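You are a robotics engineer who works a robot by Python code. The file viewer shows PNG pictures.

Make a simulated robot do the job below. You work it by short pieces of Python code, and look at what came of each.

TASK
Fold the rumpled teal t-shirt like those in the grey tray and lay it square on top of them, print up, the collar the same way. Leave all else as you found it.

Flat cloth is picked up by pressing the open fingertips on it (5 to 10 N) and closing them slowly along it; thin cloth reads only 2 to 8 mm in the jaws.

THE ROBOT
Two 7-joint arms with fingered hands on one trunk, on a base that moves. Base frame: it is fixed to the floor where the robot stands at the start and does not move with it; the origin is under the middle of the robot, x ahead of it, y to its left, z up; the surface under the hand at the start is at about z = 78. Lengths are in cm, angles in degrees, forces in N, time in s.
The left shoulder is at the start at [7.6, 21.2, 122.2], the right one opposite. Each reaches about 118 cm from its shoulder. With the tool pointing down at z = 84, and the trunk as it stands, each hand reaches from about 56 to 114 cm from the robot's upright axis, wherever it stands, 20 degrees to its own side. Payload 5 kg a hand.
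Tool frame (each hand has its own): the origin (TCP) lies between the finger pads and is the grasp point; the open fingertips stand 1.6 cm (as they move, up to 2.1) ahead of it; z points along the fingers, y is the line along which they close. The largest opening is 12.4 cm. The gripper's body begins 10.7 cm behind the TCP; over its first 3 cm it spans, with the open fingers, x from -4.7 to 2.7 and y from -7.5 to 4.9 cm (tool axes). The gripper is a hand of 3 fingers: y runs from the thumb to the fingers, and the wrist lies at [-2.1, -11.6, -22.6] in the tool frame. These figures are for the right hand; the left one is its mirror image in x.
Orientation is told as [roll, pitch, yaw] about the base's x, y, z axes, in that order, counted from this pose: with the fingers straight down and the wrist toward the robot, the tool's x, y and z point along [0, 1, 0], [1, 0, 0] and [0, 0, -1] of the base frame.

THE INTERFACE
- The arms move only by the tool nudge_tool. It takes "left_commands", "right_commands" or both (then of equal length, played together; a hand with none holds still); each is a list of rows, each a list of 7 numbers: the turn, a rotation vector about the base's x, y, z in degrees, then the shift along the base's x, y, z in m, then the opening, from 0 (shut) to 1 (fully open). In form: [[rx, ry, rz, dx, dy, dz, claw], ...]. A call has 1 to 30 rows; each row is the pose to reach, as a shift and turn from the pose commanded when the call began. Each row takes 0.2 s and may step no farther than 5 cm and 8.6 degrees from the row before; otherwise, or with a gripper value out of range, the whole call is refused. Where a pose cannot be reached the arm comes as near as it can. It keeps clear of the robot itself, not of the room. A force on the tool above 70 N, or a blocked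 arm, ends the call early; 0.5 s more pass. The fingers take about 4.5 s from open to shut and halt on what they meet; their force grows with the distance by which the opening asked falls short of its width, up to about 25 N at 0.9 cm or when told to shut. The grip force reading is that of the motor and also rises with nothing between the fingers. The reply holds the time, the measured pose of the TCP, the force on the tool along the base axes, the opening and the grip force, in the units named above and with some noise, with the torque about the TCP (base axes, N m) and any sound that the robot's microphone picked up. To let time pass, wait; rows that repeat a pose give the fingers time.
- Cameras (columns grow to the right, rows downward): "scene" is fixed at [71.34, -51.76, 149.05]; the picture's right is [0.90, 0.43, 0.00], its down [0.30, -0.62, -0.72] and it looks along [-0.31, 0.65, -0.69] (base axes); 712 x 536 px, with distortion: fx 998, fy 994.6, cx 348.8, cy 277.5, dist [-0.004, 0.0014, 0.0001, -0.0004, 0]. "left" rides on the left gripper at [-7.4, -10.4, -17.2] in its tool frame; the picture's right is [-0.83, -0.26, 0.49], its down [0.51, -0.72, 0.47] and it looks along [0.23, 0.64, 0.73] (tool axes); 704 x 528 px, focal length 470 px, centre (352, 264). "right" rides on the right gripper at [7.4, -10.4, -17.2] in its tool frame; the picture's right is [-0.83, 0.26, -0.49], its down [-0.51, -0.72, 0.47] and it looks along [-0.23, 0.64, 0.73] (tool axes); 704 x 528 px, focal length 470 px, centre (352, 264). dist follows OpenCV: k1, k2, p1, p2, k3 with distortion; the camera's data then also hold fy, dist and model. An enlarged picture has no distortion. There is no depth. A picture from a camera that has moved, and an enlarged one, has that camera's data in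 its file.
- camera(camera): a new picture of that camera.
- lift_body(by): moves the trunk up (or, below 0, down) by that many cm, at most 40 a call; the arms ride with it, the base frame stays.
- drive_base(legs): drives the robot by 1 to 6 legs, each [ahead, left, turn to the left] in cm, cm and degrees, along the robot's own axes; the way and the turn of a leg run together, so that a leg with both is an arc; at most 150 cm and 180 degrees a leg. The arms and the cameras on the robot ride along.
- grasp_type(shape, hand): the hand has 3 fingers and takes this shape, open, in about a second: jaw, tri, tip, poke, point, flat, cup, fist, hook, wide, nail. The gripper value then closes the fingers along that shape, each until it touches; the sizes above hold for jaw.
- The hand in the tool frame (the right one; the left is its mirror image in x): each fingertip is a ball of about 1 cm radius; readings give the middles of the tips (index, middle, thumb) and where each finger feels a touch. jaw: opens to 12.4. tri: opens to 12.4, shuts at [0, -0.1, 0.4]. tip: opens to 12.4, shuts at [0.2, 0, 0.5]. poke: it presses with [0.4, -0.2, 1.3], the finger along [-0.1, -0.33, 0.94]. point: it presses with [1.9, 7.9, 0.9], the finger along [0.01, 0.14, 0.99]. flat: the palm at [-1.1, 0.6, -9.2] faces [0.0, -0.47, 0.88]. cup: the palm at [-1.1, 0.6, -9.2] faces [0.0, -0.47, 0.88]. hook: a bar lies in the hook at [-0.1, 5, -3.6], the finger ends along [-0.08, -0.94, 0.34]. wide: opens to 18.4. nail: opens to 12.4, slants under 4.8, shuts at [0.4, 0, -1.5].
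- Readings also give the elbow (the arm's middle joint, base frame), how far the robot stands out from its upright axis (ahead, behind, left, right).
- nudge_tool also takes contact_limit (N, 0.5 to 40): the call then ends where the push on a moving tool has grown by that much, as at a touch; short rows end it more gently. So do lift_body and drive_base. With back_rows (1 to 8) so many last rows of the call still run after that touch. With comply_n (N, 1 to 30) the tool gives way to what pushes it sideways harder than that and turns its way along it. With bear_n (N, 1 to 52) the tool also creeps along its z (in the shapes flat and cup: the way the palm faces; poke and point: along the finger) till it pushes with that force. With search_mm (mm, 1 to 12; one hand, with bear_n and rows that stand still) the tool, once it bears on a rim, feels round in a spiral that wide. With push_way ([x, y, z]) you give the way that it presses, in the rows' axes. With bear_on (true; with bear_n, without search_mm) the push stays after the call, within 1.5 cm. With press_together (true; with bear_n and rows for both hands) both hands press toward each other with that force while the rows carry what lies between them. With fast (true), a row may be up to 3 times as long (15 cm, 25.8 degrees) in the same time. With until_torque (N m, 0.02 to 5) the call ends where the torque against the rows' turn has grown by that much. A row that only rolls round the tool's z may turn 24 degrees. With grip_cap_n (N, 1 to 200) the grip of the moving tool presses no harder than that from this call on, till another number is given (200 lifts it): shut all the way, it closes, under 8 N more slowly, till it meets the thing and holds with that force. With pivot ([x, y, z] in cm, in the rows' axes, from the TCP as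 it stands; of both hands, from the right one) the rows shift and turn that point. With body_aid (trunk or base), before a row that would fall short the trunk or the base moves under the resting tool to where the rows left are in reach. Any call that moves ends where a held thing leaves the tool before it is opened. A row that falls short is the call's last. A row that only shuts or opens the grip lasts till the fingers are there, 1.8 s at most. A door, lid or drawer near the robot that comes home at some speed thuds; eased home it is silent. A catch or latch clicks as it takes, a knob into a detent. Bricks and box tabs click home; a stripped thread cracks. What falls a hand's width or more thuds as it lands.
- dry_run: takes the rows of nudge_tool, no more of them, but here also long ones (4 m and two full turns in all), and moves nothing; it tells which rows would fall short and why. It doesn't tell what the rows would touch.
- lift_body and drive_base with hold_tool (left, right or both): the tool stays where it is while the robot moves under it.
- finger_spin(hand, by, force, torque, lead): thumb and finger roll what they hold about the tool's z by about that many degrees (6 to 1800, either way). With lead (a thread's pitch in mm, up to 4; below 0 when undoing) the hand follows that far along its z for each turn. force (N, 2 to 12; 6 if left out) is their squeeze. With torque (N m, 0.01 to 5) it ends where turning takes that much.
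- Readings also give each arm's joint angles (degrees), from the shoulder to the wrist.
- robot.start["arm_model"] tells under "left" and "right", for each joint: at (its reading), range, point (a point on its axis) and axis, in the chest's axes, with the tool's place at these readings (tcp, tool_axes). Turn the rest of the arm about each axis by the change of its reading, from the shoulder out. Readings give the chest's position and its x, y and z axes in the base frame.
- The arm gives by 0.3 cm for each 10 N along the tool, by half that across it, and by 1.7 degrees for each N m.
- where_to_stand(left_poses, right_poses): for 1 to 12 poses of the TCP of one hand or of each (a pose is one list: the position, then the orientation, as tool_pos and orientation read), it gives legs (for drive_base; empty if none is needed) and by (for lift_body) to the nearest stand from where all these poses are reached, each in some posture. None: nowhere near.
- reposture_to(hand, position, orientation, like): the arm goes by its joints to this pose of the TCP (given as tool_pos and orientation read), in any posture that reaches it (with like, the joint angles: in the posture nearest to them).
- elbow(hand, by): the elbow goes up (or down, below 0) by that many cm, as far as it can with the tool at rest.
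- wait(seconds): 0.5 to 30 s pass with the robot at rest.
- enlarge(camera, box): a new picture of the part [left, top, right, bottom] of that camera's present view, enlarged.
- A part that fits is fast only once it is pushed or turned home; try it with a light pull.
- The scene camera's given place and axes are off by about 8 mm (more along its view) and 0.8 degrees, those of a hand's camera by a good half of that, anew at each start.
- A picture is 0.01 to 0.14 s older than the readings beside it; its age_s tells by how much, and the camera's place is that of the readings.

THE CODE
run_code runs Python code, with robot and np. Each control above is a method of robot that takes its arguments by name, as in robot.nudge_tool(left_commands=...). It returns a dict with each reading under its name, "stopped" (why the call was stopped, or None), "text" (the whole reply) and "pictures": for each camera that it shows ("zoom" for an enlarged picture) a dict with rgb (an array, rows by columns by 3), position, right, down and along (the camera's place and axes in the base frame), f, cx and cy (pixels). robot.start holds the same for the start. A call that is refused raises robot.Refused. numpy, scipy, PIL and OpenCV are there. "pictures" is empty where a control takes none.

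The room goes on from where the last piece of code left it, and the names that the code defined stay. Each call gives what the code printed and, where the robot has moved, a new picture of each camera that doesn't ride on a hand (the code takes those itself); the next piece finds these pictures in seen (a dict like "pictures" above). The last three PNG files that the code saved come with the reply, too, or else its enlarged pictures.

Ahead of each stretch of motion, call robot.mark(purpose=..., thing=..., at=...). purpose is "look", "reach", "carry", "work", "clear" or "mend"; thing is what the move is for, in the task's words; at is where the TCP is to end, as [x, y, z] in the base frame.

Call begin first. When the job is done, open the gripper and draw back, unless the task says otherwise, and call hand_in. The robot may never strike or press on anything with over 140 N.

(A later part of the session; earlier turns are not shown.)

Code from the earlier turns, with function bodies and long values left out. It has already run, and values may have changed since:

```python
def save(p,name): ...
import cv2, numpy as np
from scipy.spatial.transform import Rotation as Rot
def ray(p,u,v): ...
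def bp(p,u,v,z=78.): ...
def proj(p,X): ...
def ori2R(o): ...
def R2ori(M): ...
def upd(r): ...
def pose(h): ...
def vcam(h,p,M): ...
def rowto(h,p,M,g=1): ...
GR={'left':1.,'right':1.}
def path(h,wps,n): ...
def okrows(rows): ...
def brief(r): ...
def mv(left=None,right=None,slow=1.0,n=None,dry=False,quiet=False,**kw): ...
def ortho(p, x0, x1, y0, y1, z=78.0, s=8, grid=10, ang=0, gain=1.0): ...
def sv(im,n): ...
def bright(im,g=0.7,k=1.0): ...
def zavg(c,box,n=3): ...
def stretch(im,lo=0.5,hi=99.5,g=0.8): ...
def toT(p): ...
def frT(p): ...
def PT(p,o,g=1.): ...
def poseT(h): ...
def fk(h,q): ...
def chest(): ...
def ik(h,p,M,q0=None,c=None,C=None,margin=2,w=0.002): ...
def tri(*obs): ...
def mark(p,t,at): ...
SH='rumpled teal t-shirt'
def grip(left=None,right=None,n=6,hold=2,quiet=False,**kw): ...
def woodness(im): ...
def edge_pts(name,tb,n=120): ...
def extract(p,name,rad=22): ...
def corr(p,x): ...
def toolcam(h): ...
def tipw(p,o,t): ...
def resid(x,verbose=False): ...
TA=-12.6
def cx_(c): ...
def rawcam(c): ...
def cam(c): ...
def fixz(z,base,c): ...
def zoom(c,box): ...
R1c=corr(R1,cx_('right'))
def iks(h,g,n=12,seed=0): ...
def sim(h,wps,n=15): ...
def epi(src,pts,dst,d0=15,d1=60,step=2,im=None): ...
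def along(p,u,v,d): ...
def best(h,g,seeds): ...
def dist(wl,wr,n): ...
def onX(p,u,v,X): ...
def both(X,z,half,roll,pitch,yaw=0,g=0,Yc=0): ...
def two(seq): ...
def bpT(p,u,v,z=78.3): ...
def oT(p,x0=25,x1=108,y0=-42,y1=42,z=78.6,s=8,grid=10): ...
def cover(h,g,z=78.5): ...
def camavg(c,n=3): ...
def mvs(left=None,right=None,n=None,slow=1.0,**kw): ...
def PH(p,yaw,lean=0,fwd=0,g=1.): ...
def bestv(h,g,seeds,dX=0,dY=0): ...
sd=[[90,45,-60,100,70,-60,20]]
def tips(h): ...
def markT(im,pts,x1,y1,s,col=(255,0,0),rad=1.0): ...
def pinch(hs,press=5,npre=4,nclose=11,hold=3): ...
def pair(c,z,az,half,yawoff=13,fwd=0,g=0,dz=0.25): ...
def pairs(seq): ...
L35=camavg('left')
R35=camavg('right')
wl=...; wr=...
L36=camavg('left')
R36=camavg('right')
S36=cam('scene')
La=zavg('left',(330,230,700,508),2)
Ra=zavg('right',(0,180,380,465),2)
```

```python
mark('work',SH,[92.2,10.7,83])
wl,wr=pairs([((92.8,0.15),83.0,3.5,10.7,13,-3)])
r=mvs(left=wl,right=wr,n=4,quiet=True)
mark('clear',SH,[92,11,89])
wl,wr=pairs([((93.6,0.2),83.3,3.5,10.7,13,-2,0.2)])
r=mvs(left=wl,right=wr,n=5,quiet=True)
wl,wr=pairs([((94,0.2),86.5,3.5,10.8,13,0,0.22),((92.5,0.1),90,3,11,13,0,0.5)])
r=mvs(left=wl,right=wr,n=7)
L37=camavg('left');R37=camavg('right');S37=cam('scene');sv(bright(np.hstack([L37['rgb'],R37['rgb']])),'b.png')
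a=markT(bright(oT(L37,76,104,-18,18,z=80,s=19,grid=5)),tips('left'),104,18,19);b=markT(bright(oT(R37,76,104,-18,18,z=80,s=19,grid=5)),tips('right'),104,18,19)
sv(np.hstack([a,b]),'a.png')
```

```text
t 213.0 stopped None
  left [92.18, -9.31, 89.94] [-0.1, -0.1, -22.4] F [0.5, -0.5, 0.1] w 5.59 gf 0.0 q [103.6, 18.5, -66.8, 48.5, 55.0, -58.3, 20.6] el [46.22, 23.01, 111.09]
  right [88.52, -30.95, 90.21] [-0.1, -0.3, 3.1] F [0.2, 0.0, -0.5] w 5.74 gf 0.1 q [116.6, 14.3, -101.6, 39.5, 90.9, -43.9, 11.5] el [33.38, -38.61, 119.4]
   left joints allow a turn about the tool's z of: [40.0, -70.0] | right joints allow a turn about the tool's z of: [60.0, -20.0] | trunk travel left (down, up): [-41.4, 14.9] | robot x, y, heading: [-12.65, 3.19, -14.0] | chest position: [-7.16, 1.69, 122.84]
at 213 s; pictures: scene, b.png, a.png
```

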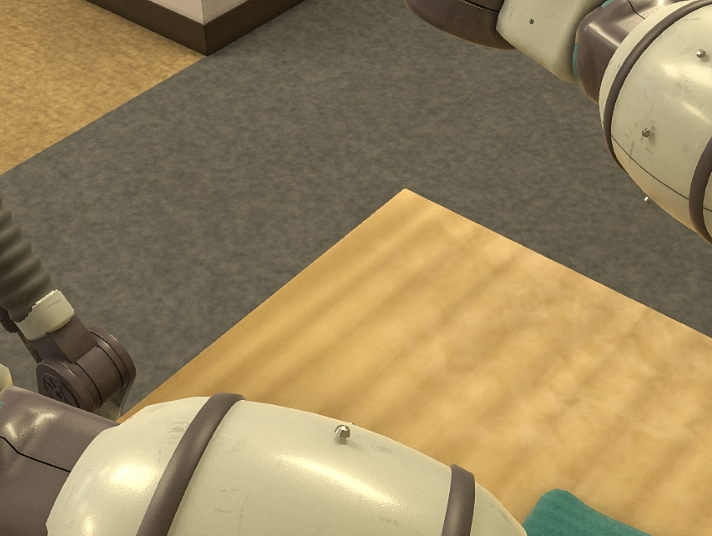

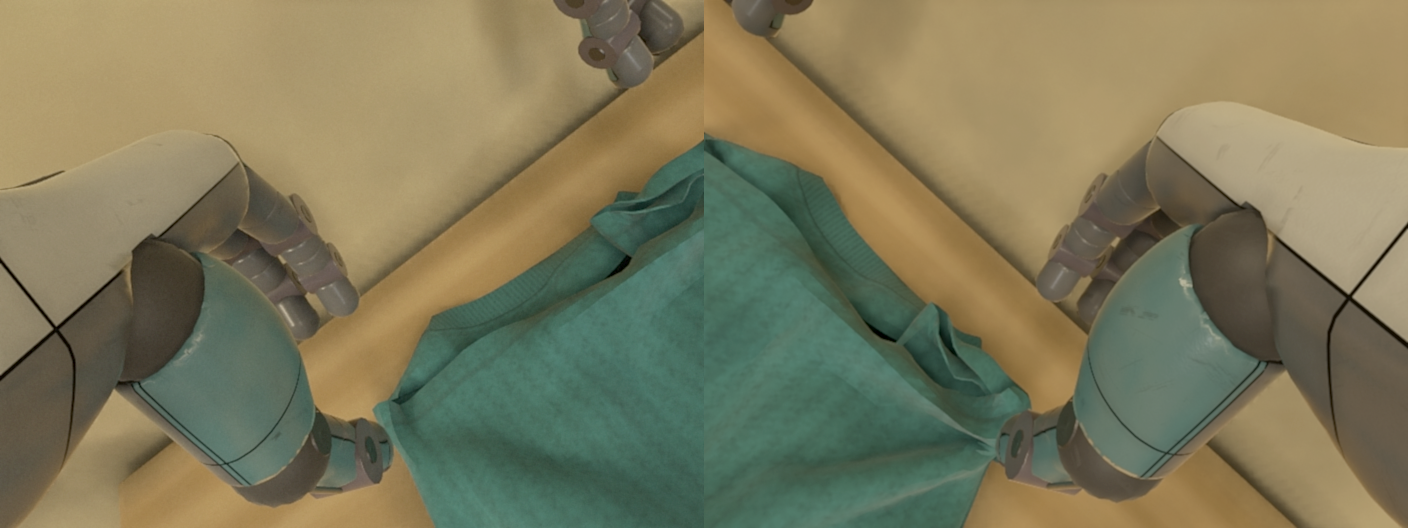

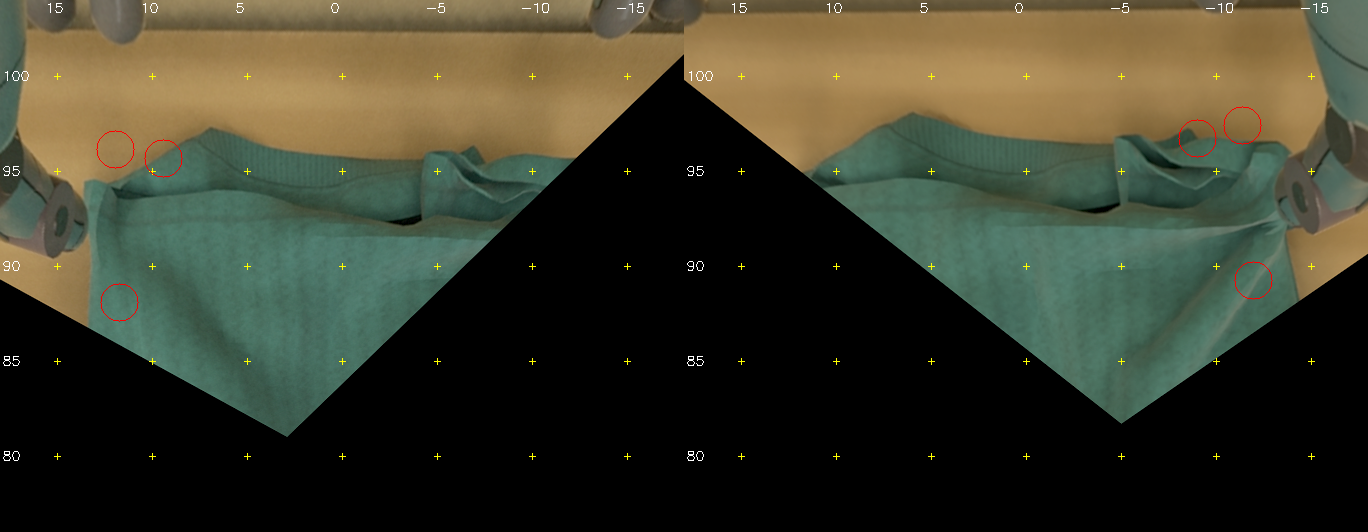

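```python
print([bpT(S37,*uv,79.5) for uv in((560,489),(545,493),(523,530))])
def tl(fwd,X=93.5,z=80.3,g=0.45): return PH([X,10.9,z],-10,0,fwd,g),PH([X+0.9,-10.9,z],15,0,fwd,g)
for f,X in((-9,93.5),(-18,91.3)):
    a,b=tl(f,X);print(f,robot.dry_run(left_commands=[rowto('left',*a[:2])],right_commands=[rowto('right',*b[:2])])['text'])
    print([bestv('right',b,sd,dX) for dX in(5,8)])
```

```text
[array([63.94, 12.76, 79.5 ]), array([63.18, 11.64, 79.5 ]), array([63.63,  7.49, 79.5 ])]
-9 left hand would fall short: row 1 (row 1: the arm is stretched; short by 1.2 cm and 1.0 degrees; the last pose is in reach with the trunk moved by -5.0 cm; with body_aid the robot looks for a place from which the rows are in reach)
right hand would fall short: row 1 (row 1: the arm is stretched; short by 4.5 cm and 4.0 degrees; the last pose is in reach with the trunk moved by -10.0 cm; with body_aid the robot looks for a place from which the rows are in reach)
left fingertips at the last pose, as now bent (base frame): [[96.8, -12.0, 79.3], [97.7, -9.7, 79.2], [89.9, -8.2, 80.5]]
right fingertips at the last pose, as now bent (base frame): [[93.6, -30.1, 79.3], [93.7, -32.6, 79.2], [85.6, -31.4, 80.7]]
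[(25, [101.0, 10.0, -67.0, 33.0, 65.0, -57.0, 5.0], [45.0, -27.0, 109.0]), (25, [99.0, 17.0, -68.0, 47.0, 62.0, -60.0, 13.0], [46.0, -32.0, 107.0])]
-18 left hand would fall short: row 1 (row 1: the arm is stretched; short by 2.8 cm and 5.0 degrees; the last pose is in reach with the trunk moved by -10.0 cm; with body_aid the robot looks for a place from which the rows are in reach)
right hand would fall short: row 1 (row 1: the arm is stretched; short by 5.3 cm and 10.0 degrees; the last pose is in reach with the trunk moved by -20.0 cm; with body_aid the robot looks for a place from which the rows are in reach)
left fingertips at the last pose, as now bent (base frame): [[94.4, -11.5, 78.7], [95.3, -9.2, 78.6], [87.8, -7.7, 81.2]]
right fingertips at the last pose, as now bent (base frame): [[91.2, -29.6, 78.8], [91.3, -32.0, 78.6], [83.6, -30.9, 81.3]]
[(15, [104.0, 5.0, -65.0, 22.0, 68.0, -65.0, -1.0], [46.0, -23.0, 111.0]), (25, [100.0, 14.0, -68.0, 41.0, 67.0, -68.0, 9.0], [47.0, -30.0, 108.0])]
at 213 s; pictures: scene
```

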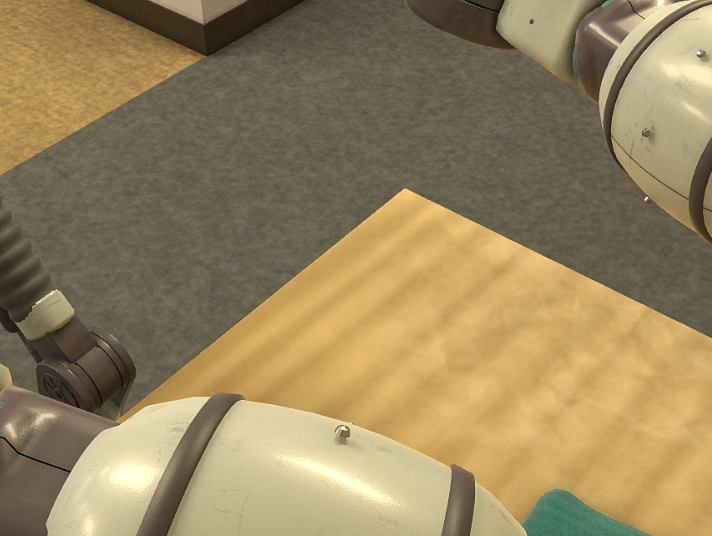

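```python
SF='folded teal t-shirt'
mark('reach',SF,[93.5,10.9,80.3])
r=upd(robot.drive_base(legs=[[8,0,0]],hold_tool='both'));brief(r)
a,b=tl(-8,93.5,81.6,0.45)
r=mvs(left=a,right=b,n=6,quiet=True)
r=upd(robot.nudge_tool(left_commands=[[0,0,0,0,0,0,0.45]]*3,right_commands=[[0,0,0,0,0,0,0.45]]*3))
F0={h:(np.array(r[h+'_contact_force']),np.array(r[h+'_torque'])) for h in('left','right')}
r=upd(robot.nudge_tool(left_commands=[[0,0,0,0,0,0,0.45]]*8,right_commands=[[0,0,0,0,0,0,0.45]]*8,bear_n=7));brief(r)
for h in('left','right'):
    print(h,poseT(h),toT(r[h+'_contact_force']-F0[h][0]),toT(r[h+'_torque']-F0[h][1])*100,'\n',tips(h))
L38=camavg('left');R38=camavg('right');sv(bright(np.hstack([L38['rgb'],R38['rgb']])),'b.png')
```

```text
t 215.4 stopped None
  left [92.24, -9.29, 90.01] [-0.1, -0.1, -22.4] F [0.4, -0.1, 0.0] w 6.07 gf 0.0 q [99.6, 28.7, -67.8, 71.3, 50.9, -64.1, 32.9] el [52.5, 29.69, 108.9]
  right [88.52, -30.89, 90.33] [-0.2, -0.3, 3.1] F [0.1, 0.0, -0.1] w 6.0 gf 0.0 q [121.4, 25.6, -107.7, 66.1, 79.1, -42.6, 33.0] el [36.61, -48.8, 122.9]
   trunk travel left (down, up): [-41.4, 14.9] | robot x, y, heading: [-5.11, 1.16, -13.5] | chest position: [0.61, -0.2, 122.92]
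t 219.8 stopped None
  left [93.36, -9.72, 79.67] [-1.4, 7.3, -22.6] F [0.9, -0.1, 5.7] w 5.64 gf 0.0 q [96.0, 21.5, -67.3, 55.3, 54.6, -61.0, 24.1] el [52.29, 24.0, 105.71]
  right [89.62, -31.15, 80.73] [2.0, 7.5, 2.7] F [0.3, 0.7, 5.6] w 5.62 gf 0.0 q [112.5, 18.3, -104.1, 48.8, 88.7, -45.3, 18.9] el [39.5, -43.39, 116.11]
   left_mean force: [0.54, -0.22, 1.06] | left_touch: [[-1.46, 4.03, 1.6], [1.93, 3.53, 1.61], -] | right_mean force: [-0.13, 0.06, 3.15] | left joints allow a turn about the tool's z of: [50.0, -80.0] | right joints allow a turn about the tool's z of: [70.0, -30.0] | trunk travel left (down, up): [-41.4, 14.9] | robot x, y, heading: [-5.09, 1.16, -13.5] | chest position: [0.51, -0.17, 122.93]
left (array([93.23, 10.88, 79.67]), array([ -1.4,   7.3, -10. ])) [0.37 0.18 5.8 ] [ -0.73 -19.63   2.  ] 
 [[96.75  9.38 78.77]
 [97.1  11.82 78.6 ]
 [89.28 11.53 79.79]]
right (array([ 94.26, -10.85,  80.73]), array([ 2. ,  7.5, 15.3])) [0.55 0.74 4.9 ] [ 4.99 -4.01  1.  ] 
 [[ 97.69  -9.11  79.73]
 [ 98.27 -11.33  79.64]
 [ 90.52 -11.9   80.9 ]]
at 220 s; pictures: scene, b.png
```

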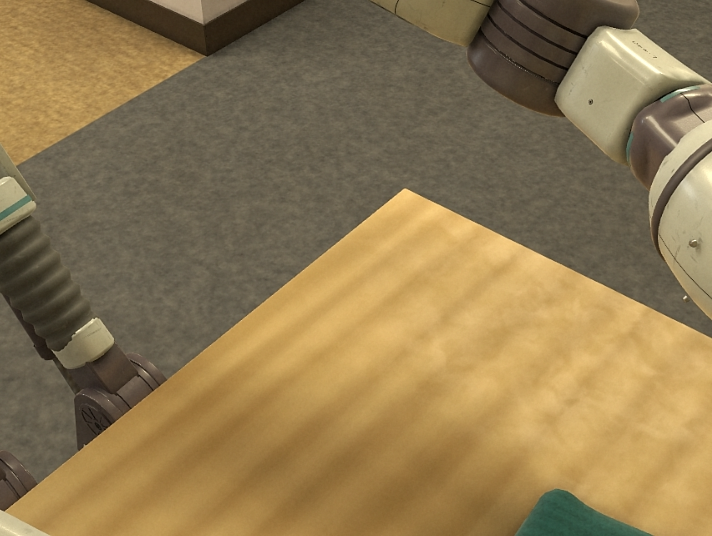

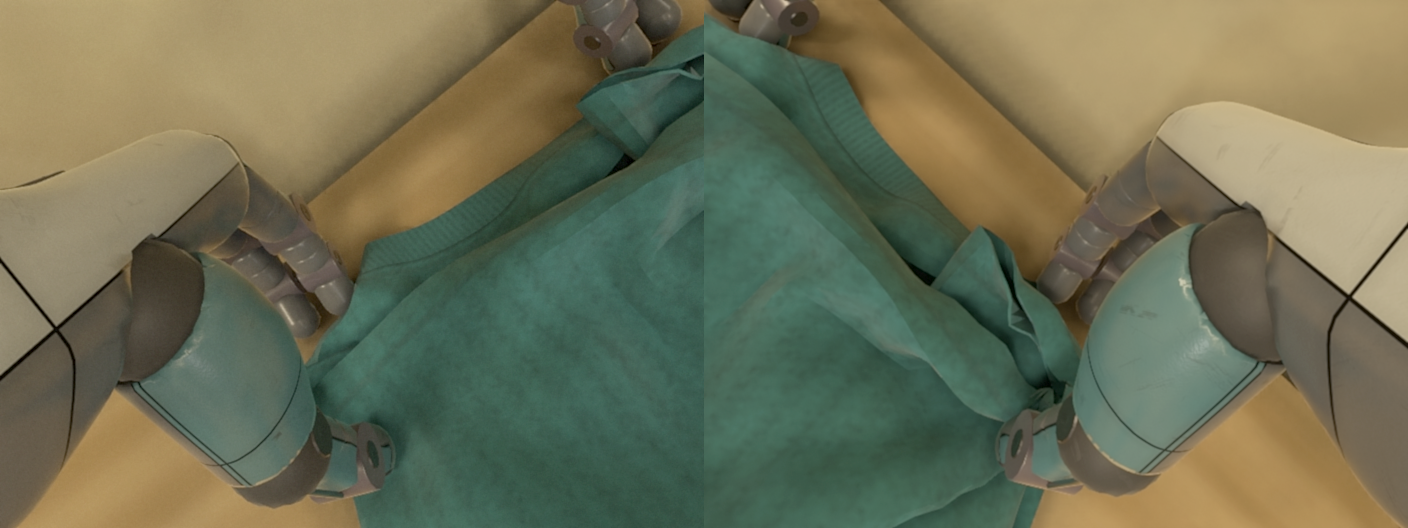

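```python
def pinch_tilt(hs,th0=7.5,th1=17,press=7,npre=3,nclose=14,hold=3):
    rows={}
    for h in hs:
        p,M=pose(h);g0=GR[h];y=M[:,1].copy();y[2]=0;y/=np.linalg.norm(y);ax=np.cross([0,0,1.],y)
        s0=2*(6.2*g0+1);dh=s0*np.sin(np.radians(th0))
        thumb=p+M@np.array([0,-s0/2,0.3])
        rr=[[0,0,0,0,0,0,g0]]*npre
        for i in range(1,nclose+1):
            g=g0*(1-i/nclose);s_=max(2*(6.2*g+1),2.9);th=min(th1,np.degrees(np.arcsin(dh/s_)))
            rv=ax*(th-th0);M2=Rot.from_rotvec(rv,degrees=True).as_matrix()@M
            d=(thumb-M2@np.array([0,-s_/2,0.3])-p)/100
            rr.append([float(x) for x in list(rv)+list(d)+[g]])
        rr+=[rr[-1]]*hold;rows[h+'_commands']=rr
    t=robot.dry_run(**rows)['text']
    if 'every row is in reach' not in t: raise RuntimeError(t)
    r=upd(robot.nudge_tool(**rows,bear_n=press))
    for h in hs: GR[h]=0.
    brief(r);return r
r=pinch_tilt(['left','right'])
for h in('left','right'): print(h,poseT(h),'\n',tips(h))
L39=camavg('left');R39=camavg('right');sv(bright(np.hstack([L39['rgb'],R39['rgb']])),'b.png')
```

```text
t 224.3 stopped None
  left [91.27, -8.87, 79.55] [-1.6, 17.1, -22.6] F [3.2, -0.5, 6.9] w 1.3 gf 24.6 q [97.7, 18.9, -66.9, 49.9, 59.5, -69.7, 19.9] el [52.8, 21.7, 106.71]
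  right [87.4, -31.16, 80.71] [2.1, 16.8, 2.5] F [2.2, 0.8, 7.5] w 1.27 gf 25.2 q [112.2, 15.5, -102.4, 43.2, 93.3, -55.7, 13.6] el [40.61, -41.33, 115.9]
   left_mean force: [2.42, -1.24, 6.17] | left_touch: [[-1.04, 1.49, 1.48], -, -] | right_mean force: [2.3, 0.49, 6.8] | left joints allow a turn about the tool's z of: [40.0, -70.0] | right joints allow a turn about the tool's z of: [70.0, -30.0] | trunk travel left (down, up): [-41.4, 14.9] | robot x, y, heading: [-5.09, 1.15, -13.5] | chest position: [0.53, -0.17, 122.93]
left (array([91.01, 11.25, 79.55]), array([ -1.6,  17.1, -10. ])) 
 [[92.1  10.28 78.82]
 [92.59 12.55 78.83]
 [90.   11.17 79.76]]
right (array([ 92.09, -11.34,  80.71]), array([ 2.1, 16.8, 15.1])) 
 [[ 93.13 -10.22  79.98]
 [ 93.98 -12.43  79.74]
 [ 90.88 -11.6   80.94]]
at 224 s; pictures: scene, b.png
```

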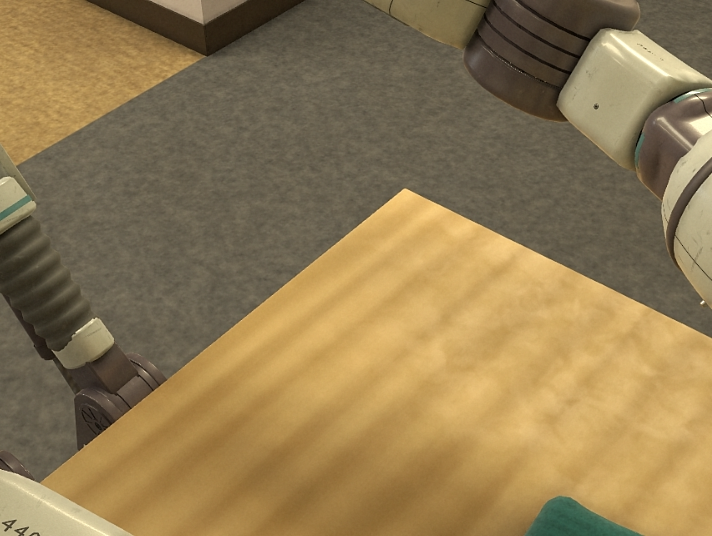

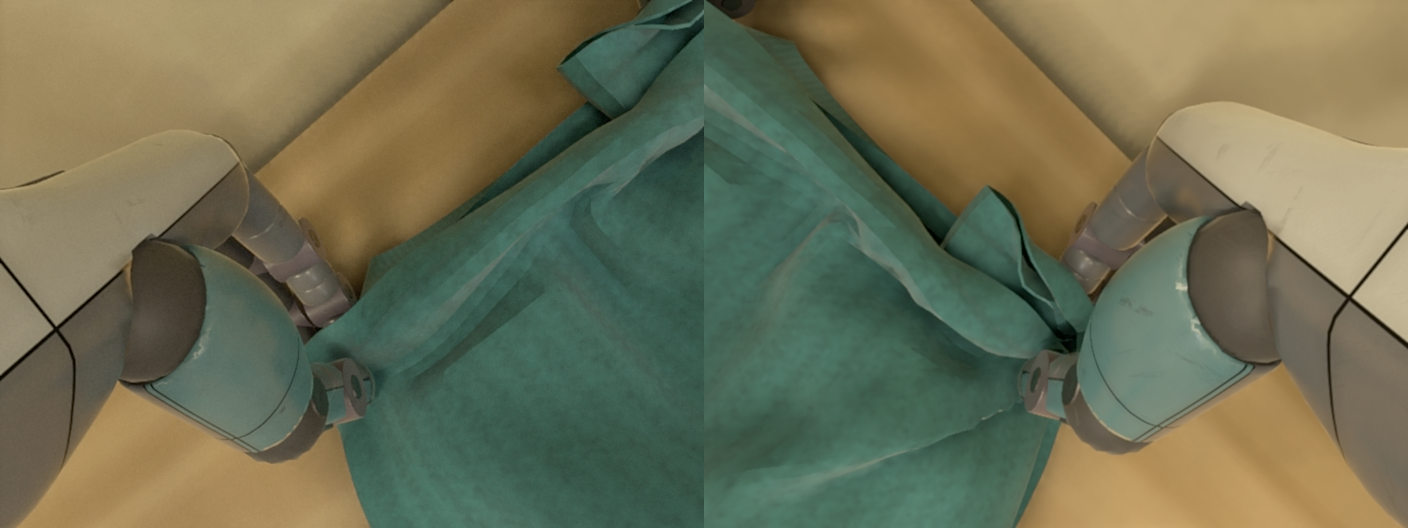

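```python
def pair2(c,z,az,half,yawoff=12.5,fwd=0,g=0,dz=1.0): return pair(c,z,az,half,yawoff,fwd,g,dz)
def pairs2(seq):
    ws=[pair2(*s) for s in seq];return [w[0] for w in ws],[w[1] for w in ws]
mark('carry',SF,[88,11.3,89])
wl,wr=pairs2([((91.2,0),83,2.7,11.35,12.5,-14),((88.5,-0.1),89,2.7,11.4,12.5,-8)])
r=mvs(left=wl,right=wr,n=8)
L40=camavg('left');R40=camavg('right');sv(bright(np.hstack([L40['rgb'],R40['rgb']])),'b.png')
```

```text
t 226.4 stopped None
  left [88.2, -8.05, 88.41] [-1.4, 8.1, -22.5] F [0.5, -0.5, -0.7] w 1.03 gf 25.8 q [97.7, 29.3, -65.5, 73.4, 54.9, -71.8, 31.7] el [52.0, 30.3, 107.89]
  right [84.25, -30.86, 89.48] [1.8, 8.2, 2.6] F [0.2, 0.4, -0.5] w 1.2 gf 24.7 q [120.3, 27.4, -104.6, 68.2, 83.9, -51.2, 30.1] el [35.8, -50.0, 122.39]
   left joints allow a turn about the tool's z of: [80.0, -110.0] | right joints allow a turn about the tool's z of: [110.0, -70.0] | trunk travel left (down, up): [-41.4, 14.9] | robot x, y, heading: [-5.09, 1.15, -13.5] | chest position: [0.69, -0.25, 122.98]
at 226 s; pictures: scene, b.png
```

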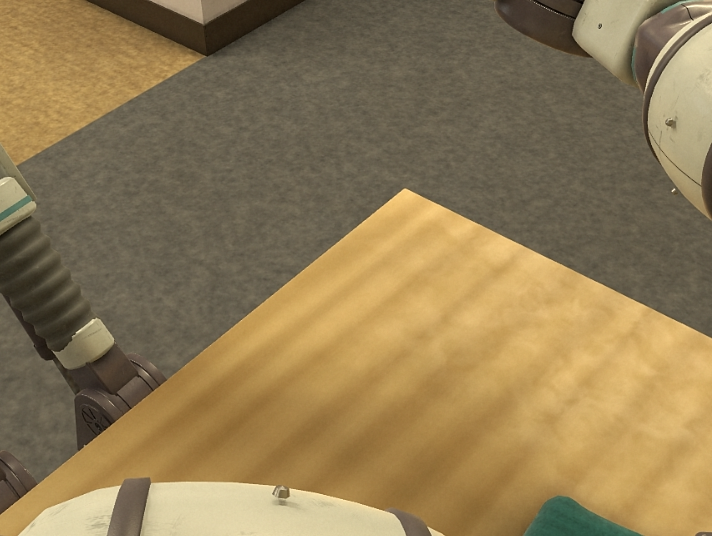

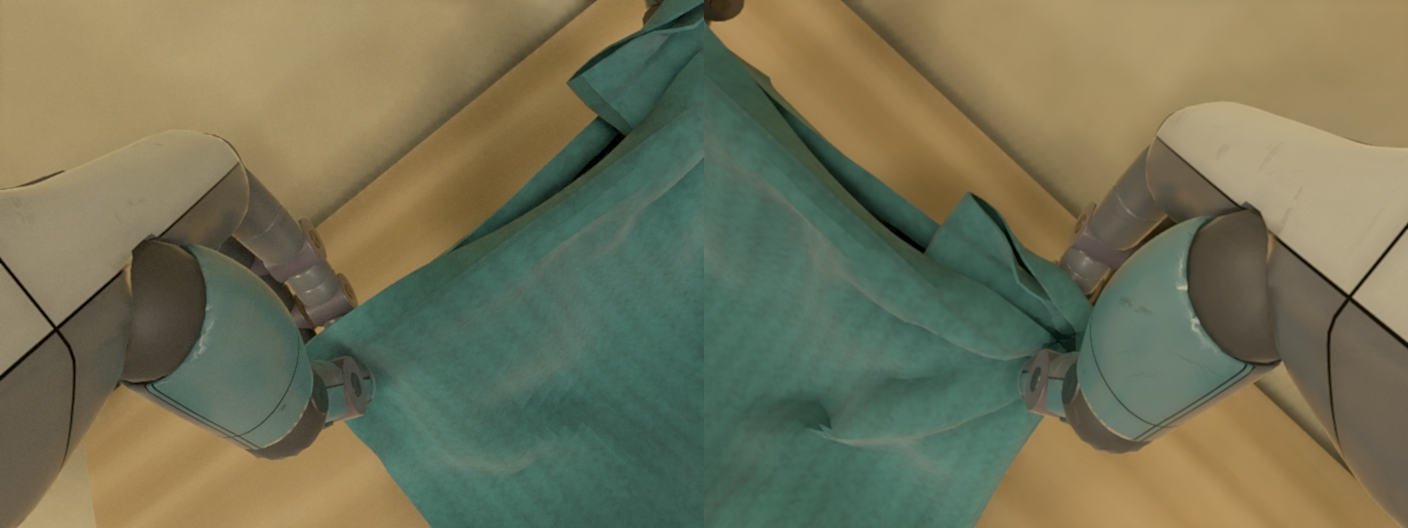

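```python
mark('carry',SF,[68,11.3,115])
wl,wr=pairs2([((78,-0.3),103,2,11.4,12.5,0),((68,-0.5),115,0,11.4,12.5,8,0,0.8)])
r=mvs(left=wl,right=wr,n=16)
L41=camavg('left');R41=camavg('right');S41=cam('scene');sv(bright(np.hstack([L41['rgb'],R41['rgb']])),'b.png')
print(toT(r['robot x, y, heading'][:2]+[0]))
```

```text
t 230.1 stopped None
  left [68.67, -4.2, 115.01] [1.6, -7.5, -25.5] F [0.4, -0.3, -0.8] w 1.03 gf 25.1 q [106.9, 45.3, -57.0, 118.2, 56.4, -90.2, 50.2] el [49.3, 42.6, 116.7]
  right [63.84, -26.38, 115.86] [-1.8, -7.5, 0.3] F [0.3, 0.2, -1.2] w 1.15 gf 24.9 q [143.7, 48.4, -101.3, 116.8, 69.2, -65.8, 61.1] el [20.11, -61.1, 136.0]
   left joints allow a turn about the tool's z of: [210.0, -120.0] | right joints allow a turn about the tool's z of: [140.0, -210.0] | trunk travel left (down, up): [-41.4, 14.9] | robot x, y, heading: [-5.09, 1.15, -13.5] | chest position: [0.68, -0.22, 122.99]
[-5.22  0.01  0.  ]
at 231 s; pictures: scene, b.png
```

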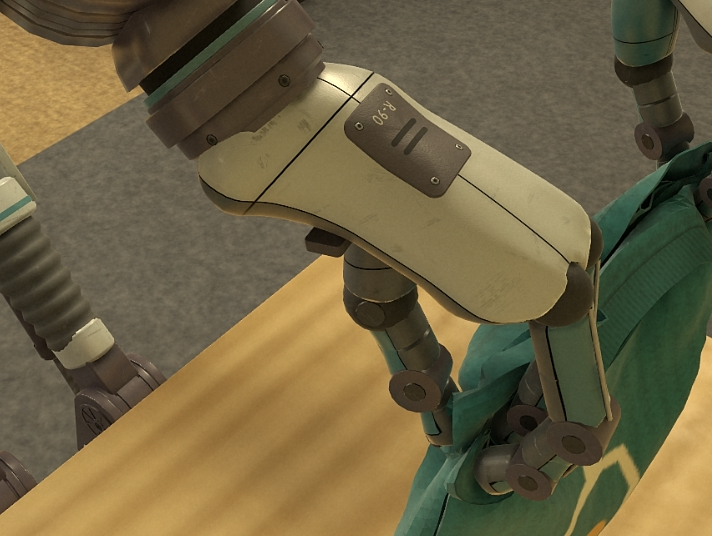

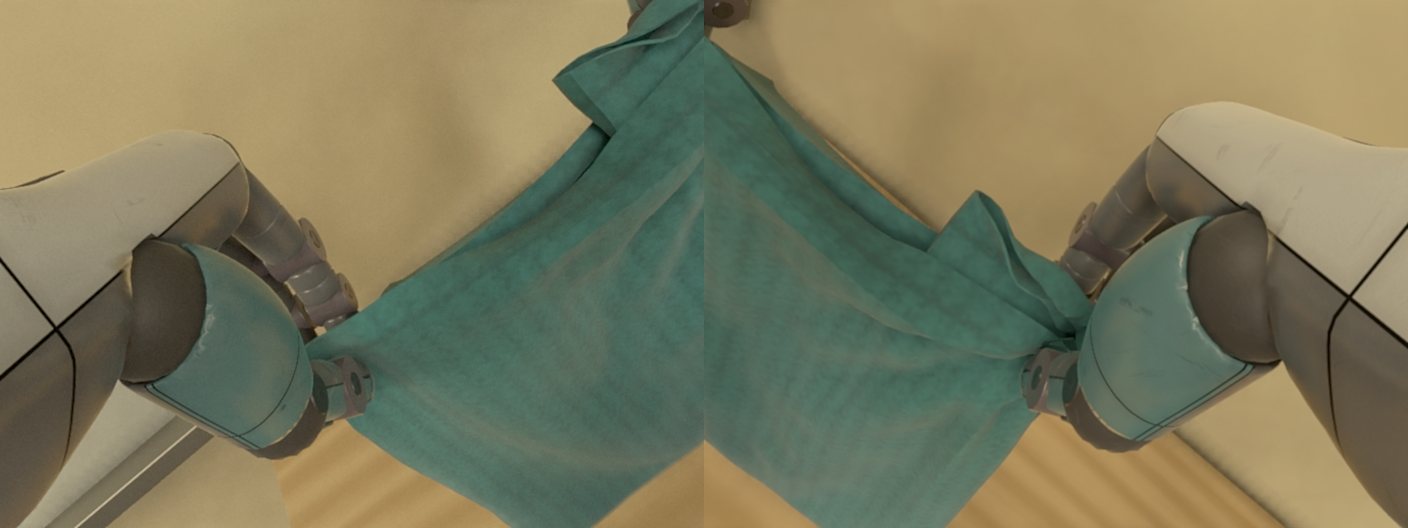

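```python
SC={'fl':bpT(R1c,177,107,82.3),'sl':bpT(R1c,33,392,82.3),'sr':bpT(R1c,283,459,82.3),'tl':bpT(R1c,85,440,82.3),'tr':bpT(R1c,219,472,82.3),'f2':bpT(R1c,365,208,82.3),'r2':bpT(R1c,352,275,82.3)}
for k,v in SC.items(): print(k,v)
mark('carry',SF,[62,-51,115])
r=upd(robot.drive_base(legs=[[-2.9,-53.4,-6.6]]));brief(r)
print(toT(r['robot x, y, heading'][:2]+[0]),poseT('left'),poseT('right'))
L42=camavg('left');R42=camavg('right');sv(bright(np.hstack([L42['rgb'],R42['rgb']])),'b.png')
```

```text
fl [ 76.91 -51.51  82.3 ]
sl [ 45.75 -47.18  82.3 ]
sr [ 42.1  -73.88  82.3 ]
tl [ 41.86 -52.76  82.3 ]
tr [ 39.96 -66.81  82.3 ]
f2 [ 74.03 -75.79  82.3 ]
r2 [ 65.37 -76.44  82.3 ]
t 235.8 stopped None
  left [49.19, -63.17, 114.98] [1.9, -7.7, -32.2] F [0.2, -0.6, -0.1] w 1.03 gf 25.6 q [106.9, 45.3, -57.1, 118.3, 56.0, -90.2, 50.1] el [35.39, -14.4, 116.7]
  right [41.74, -84.59, 115.81] [-1.7, -7.5, -6.4] F [0.3, 0.2, -1.0] w 1.15 gf 24.5 q [143.7, 48.4, -101.3, 116.8, 69.3, -65.8, 61.0] el [-5.71, -114.0, 136.01]
   trunk travel left (down, up): [-41.5, 14.8] | robot x, y, heading: [-23.68, -49.43, -20.4] | chest position: [-17.9, -51.28, 122.97]
[-12.33 -53.41   0.  ] (array([ 61.79, -50.92, 114.98]), array([  1.9,  -7.7, -19.6])) (array([ 59.19, -73.45, 115.81]), array([-1.7, -7.5,  6.2]))
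at 236 s; pictures: scene, b.png
```

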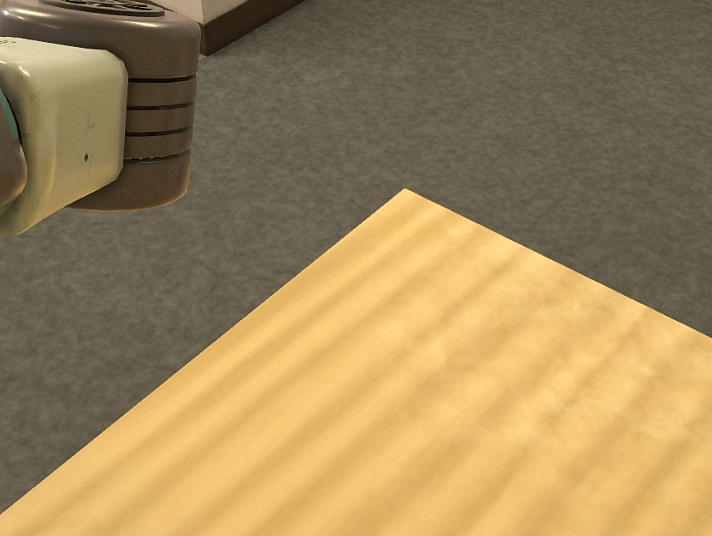

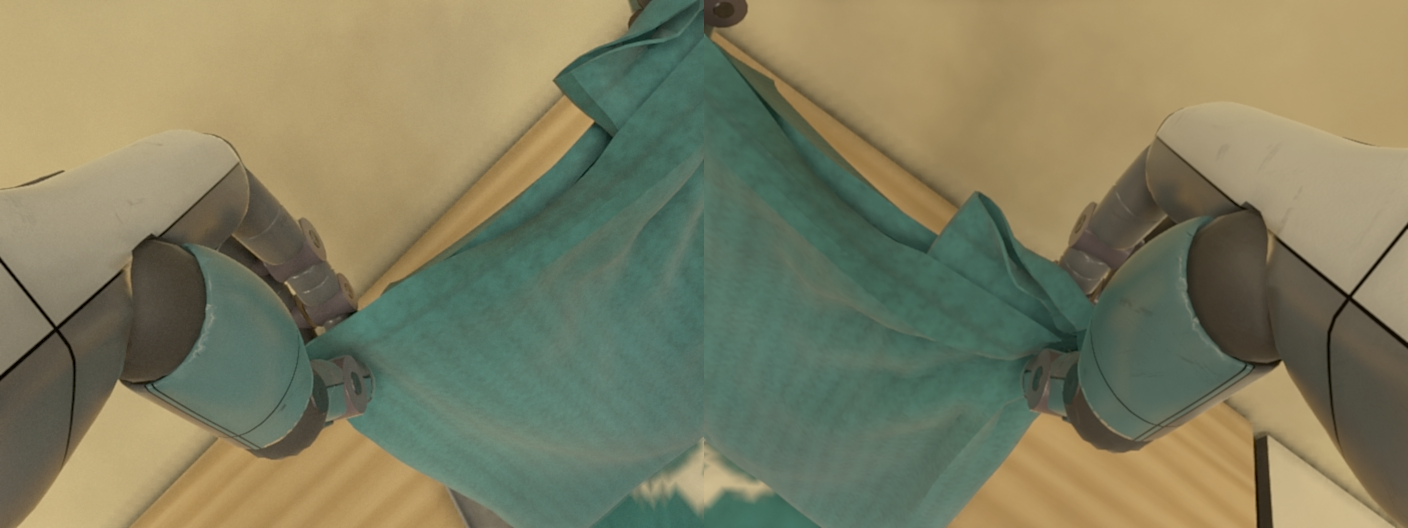

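```python
AZ=-7.05;U=np.array([np.cos(np.radians(AZ)),np.sin(np.radians(AZ))]);V=np.array([-U[1],U[0]]);F0=np.array([75.4,-64.4])
def st(s_,t=0): return F0+s_*U+t*V
def tost(p): d=np.array(p)[:2]-F0;return np.r_[d@U,d@V,p[2]]
def onS(p,u,v,s_):
    o=tost(toT(p['position']));o2=tost(toT(p['position']+ray(p,u,v)));d=o2-o;return o+d*(s_-o[0])/d[0]
s0=(tost(poseT('left')[0])+tost(poseT('right')[0]))/2;print(s0)
for uv in((590,527),(700,442)): print(onS(L42,*uv,s0[0]-1))
for uv in((0,440),(115,527)): print(onS(R42,*uv,s0[0]-1))
def sp(s_,z,fwd,t=0,g=0,half=11.4,az=0,dz=0.7): return (st(s_,t),z,AZ+az,half,12.5,fwd,g,dz)
mark('carry',SF,list(st(-24,11.4))+[89.5])
wl,wr=pairs2([sp(1.5,114.5,8)]);r=mvs(left=wl,right=wr,n=10,quiet=True)
wl,wr=pairs2([sp(1.2,112,8),sp(-2.5,108,10),sp(-13.5,98,15),sp(-23,90,20)]);r=mvs(left=wl,right=wr,n=20)
def oS(p,z=83,s=14,grid=5,s0=-42,s1=8,t0=-22,t1=22):
    # view in the stack's frame
    q=dict(p);q['position']=p['position']-frT(np.r_[F0,0])
    im=bright(ortho(q,s0,s1,t0,t1,z=z,s=s,grid=grid,ang=TA+AZ))
    P=np.array([tost(SC[k]) for k in('fl','sl','tl','tr','sr')]+[[0,-13.1,0]])
    cv2.polylines(im,[np.c_[(t1-P[:,1])*s,(s1-P[:,0])*s].astype(np.int32)],True,(255,0,0),1)
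    return im
L43=camavg('left');R43=camavg('right');sv(bright(np.hstack([L43['rgb'],R43['rgb']])),'b.png')
sv(np.hstack([oS(L43,83.5),oS(R43,83.5)]),'a.png')
```

```text
[-15.07   0.37 115.4 ]
[-16.07   9.49  77.37]
[-16.07  -2.95  78.17]
[-16.07   2.95  77.77]
[-16.07 -10.09  78.01]
t 243.2 stopped None
  left [41.65, -60.8, 89.94] [4.3, -19.3, -33.2] F [0.8, -0.3, 0.0] w 1.03 gf 25.3 q [78.7, 53.6, -67.9, 134.3, 13.9, -74.5, 64.8] el [26.9, -6.3, 103.2]
  right [34.04, -82.32, 90.72] [-4.3, -19.6, -6.5] F [0.4, -0.3, -0.8] w 1.15 gf 25.2 q [117.7, 53.6, -110.6, 134.2, 14.8, -67.9, 88.7] el [-7.1, -116.7, 120.31]
   left joints allow a turn about the tool's z of: [270.0, -50.0] | right joints allow a turn about the tool's z of: [90.0, -60.0] | trunk travel left (down, up): [-41.5, 14.8] | robot x, y, heading: [-23.68, -49.42, -20.4] | chest position: [-17.94, -51.21, 123.01]
at 244 s; pictures: scene, b.png, a.png
```

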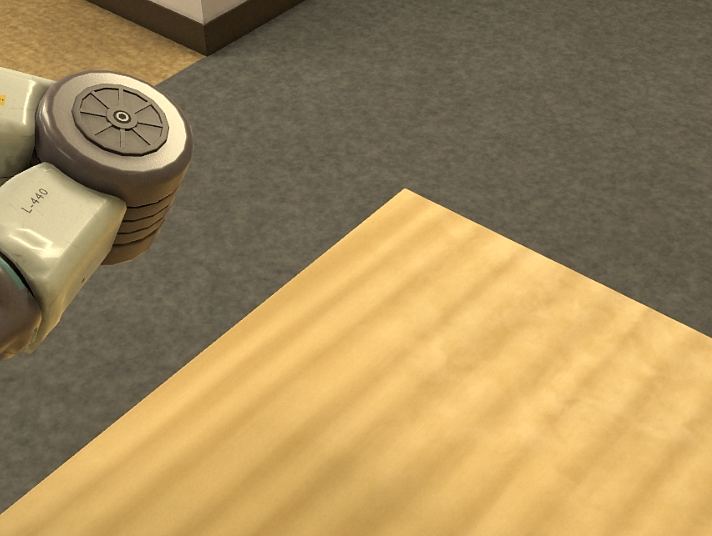

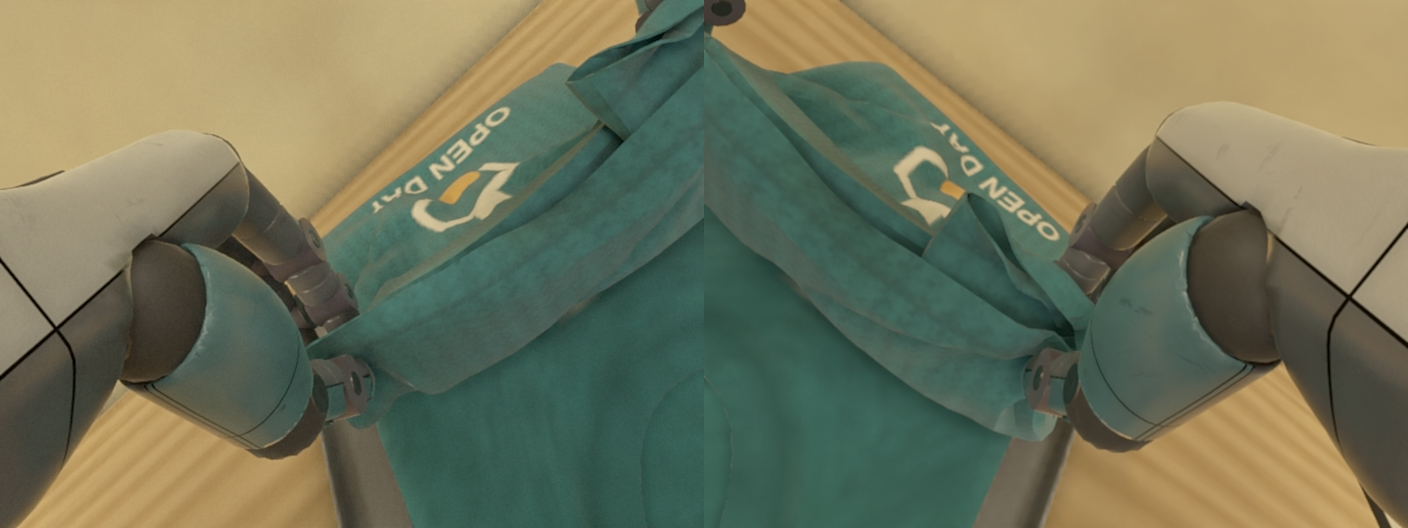

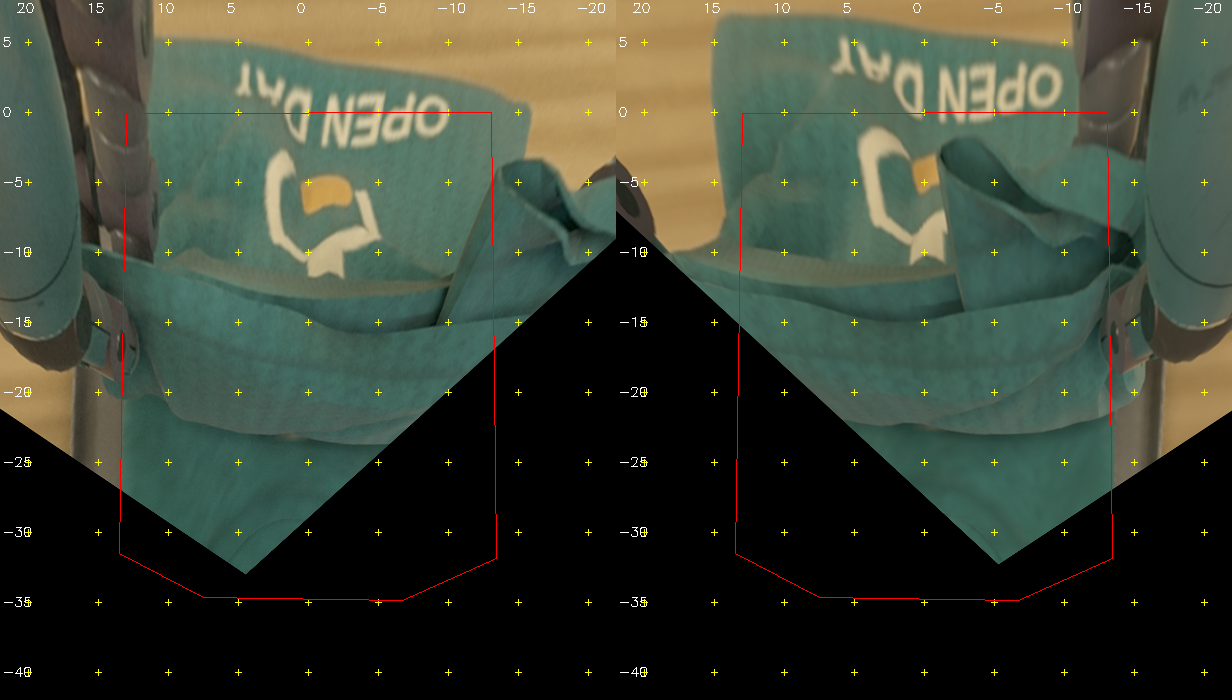

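```python
La=zavg('left',(320,40,600,250));Ra=zavg('right',(110,50,390,260));sv(stretch(np.hstack([La['rgb'],Ra['rgb']])),'a.png')
def triS(*o):
    p,e=tri(*o);return tost(p),e
print('O',triS((L43,499,116),(R43,343,232)));print('Y',triS((L43,374,203),(R43,233,123)))
print('ring',triS((L43,420,207),(R43,214,153)))
```

```text
O (array([-1.41, -8.53, 84.37]), [0.42, 0.42])
Y (array([-1.59,  4.67, 85.72]), [0.19, 0.19])
ring (array([-8.64,  2.52, 86.05]), [0.18, 0.18])
at 244 s; pictures: a.png
```

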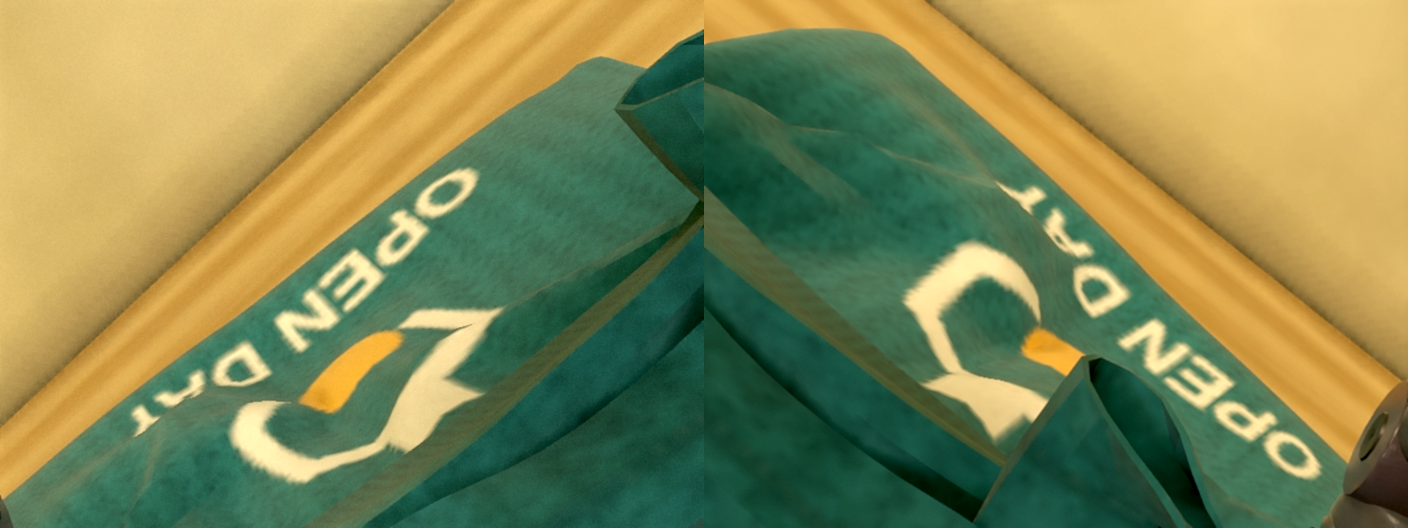

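```python
mark('carry',SF,list(st(-28,11.8))+[87.5])
wl,wr=pairs2([sp(-28,87.6,24,0.5)]);r=mvs(left=wl,right=wr,n=8)
L44=camavg('left');R44=camavg('right');sv(bright(np.hstack([L44['rgb'],R44['rgb']])),'b.png')
sv(np.hstack([oS(L44,85),oS(R44,85)]),'a.png')
```

```text
t 245.5 stopped None
  left [37.23, -58.73, 87.64] [5.5, -23.6, -33.1] F [0.5, -0.3, 0.2] w 1.03 gf 25.3 q [72.9, 56.1, -71.3, 140.0, 0.6, -75.7, 69.9] el [24.22, -3.91, 101.7]
  right [29.45, -80.13, 88.31] [-5.6, -23.2, -6.0] F [0.6, -0.1, -1.1] w 1.13 gf 25.0 q [112.7, 53.6, -113.5, 140.0, 2.7, -75.2, 93.1] el [-7.49, -116.6, 117.4]
   left joints allow a turn about the tool's z of: [290.0, -50.0] | right joints allow a turn about the tool's z of: [50.0, -70.0] | trunk travel left (down, up): [-41.5, 14.8] | robot x, y, heading: [-23.68, -49.42, -20.4] | chest position: [-17.94, -51.23, 122.97]
at 246 s; pictures: scene, b.png, a.png
```

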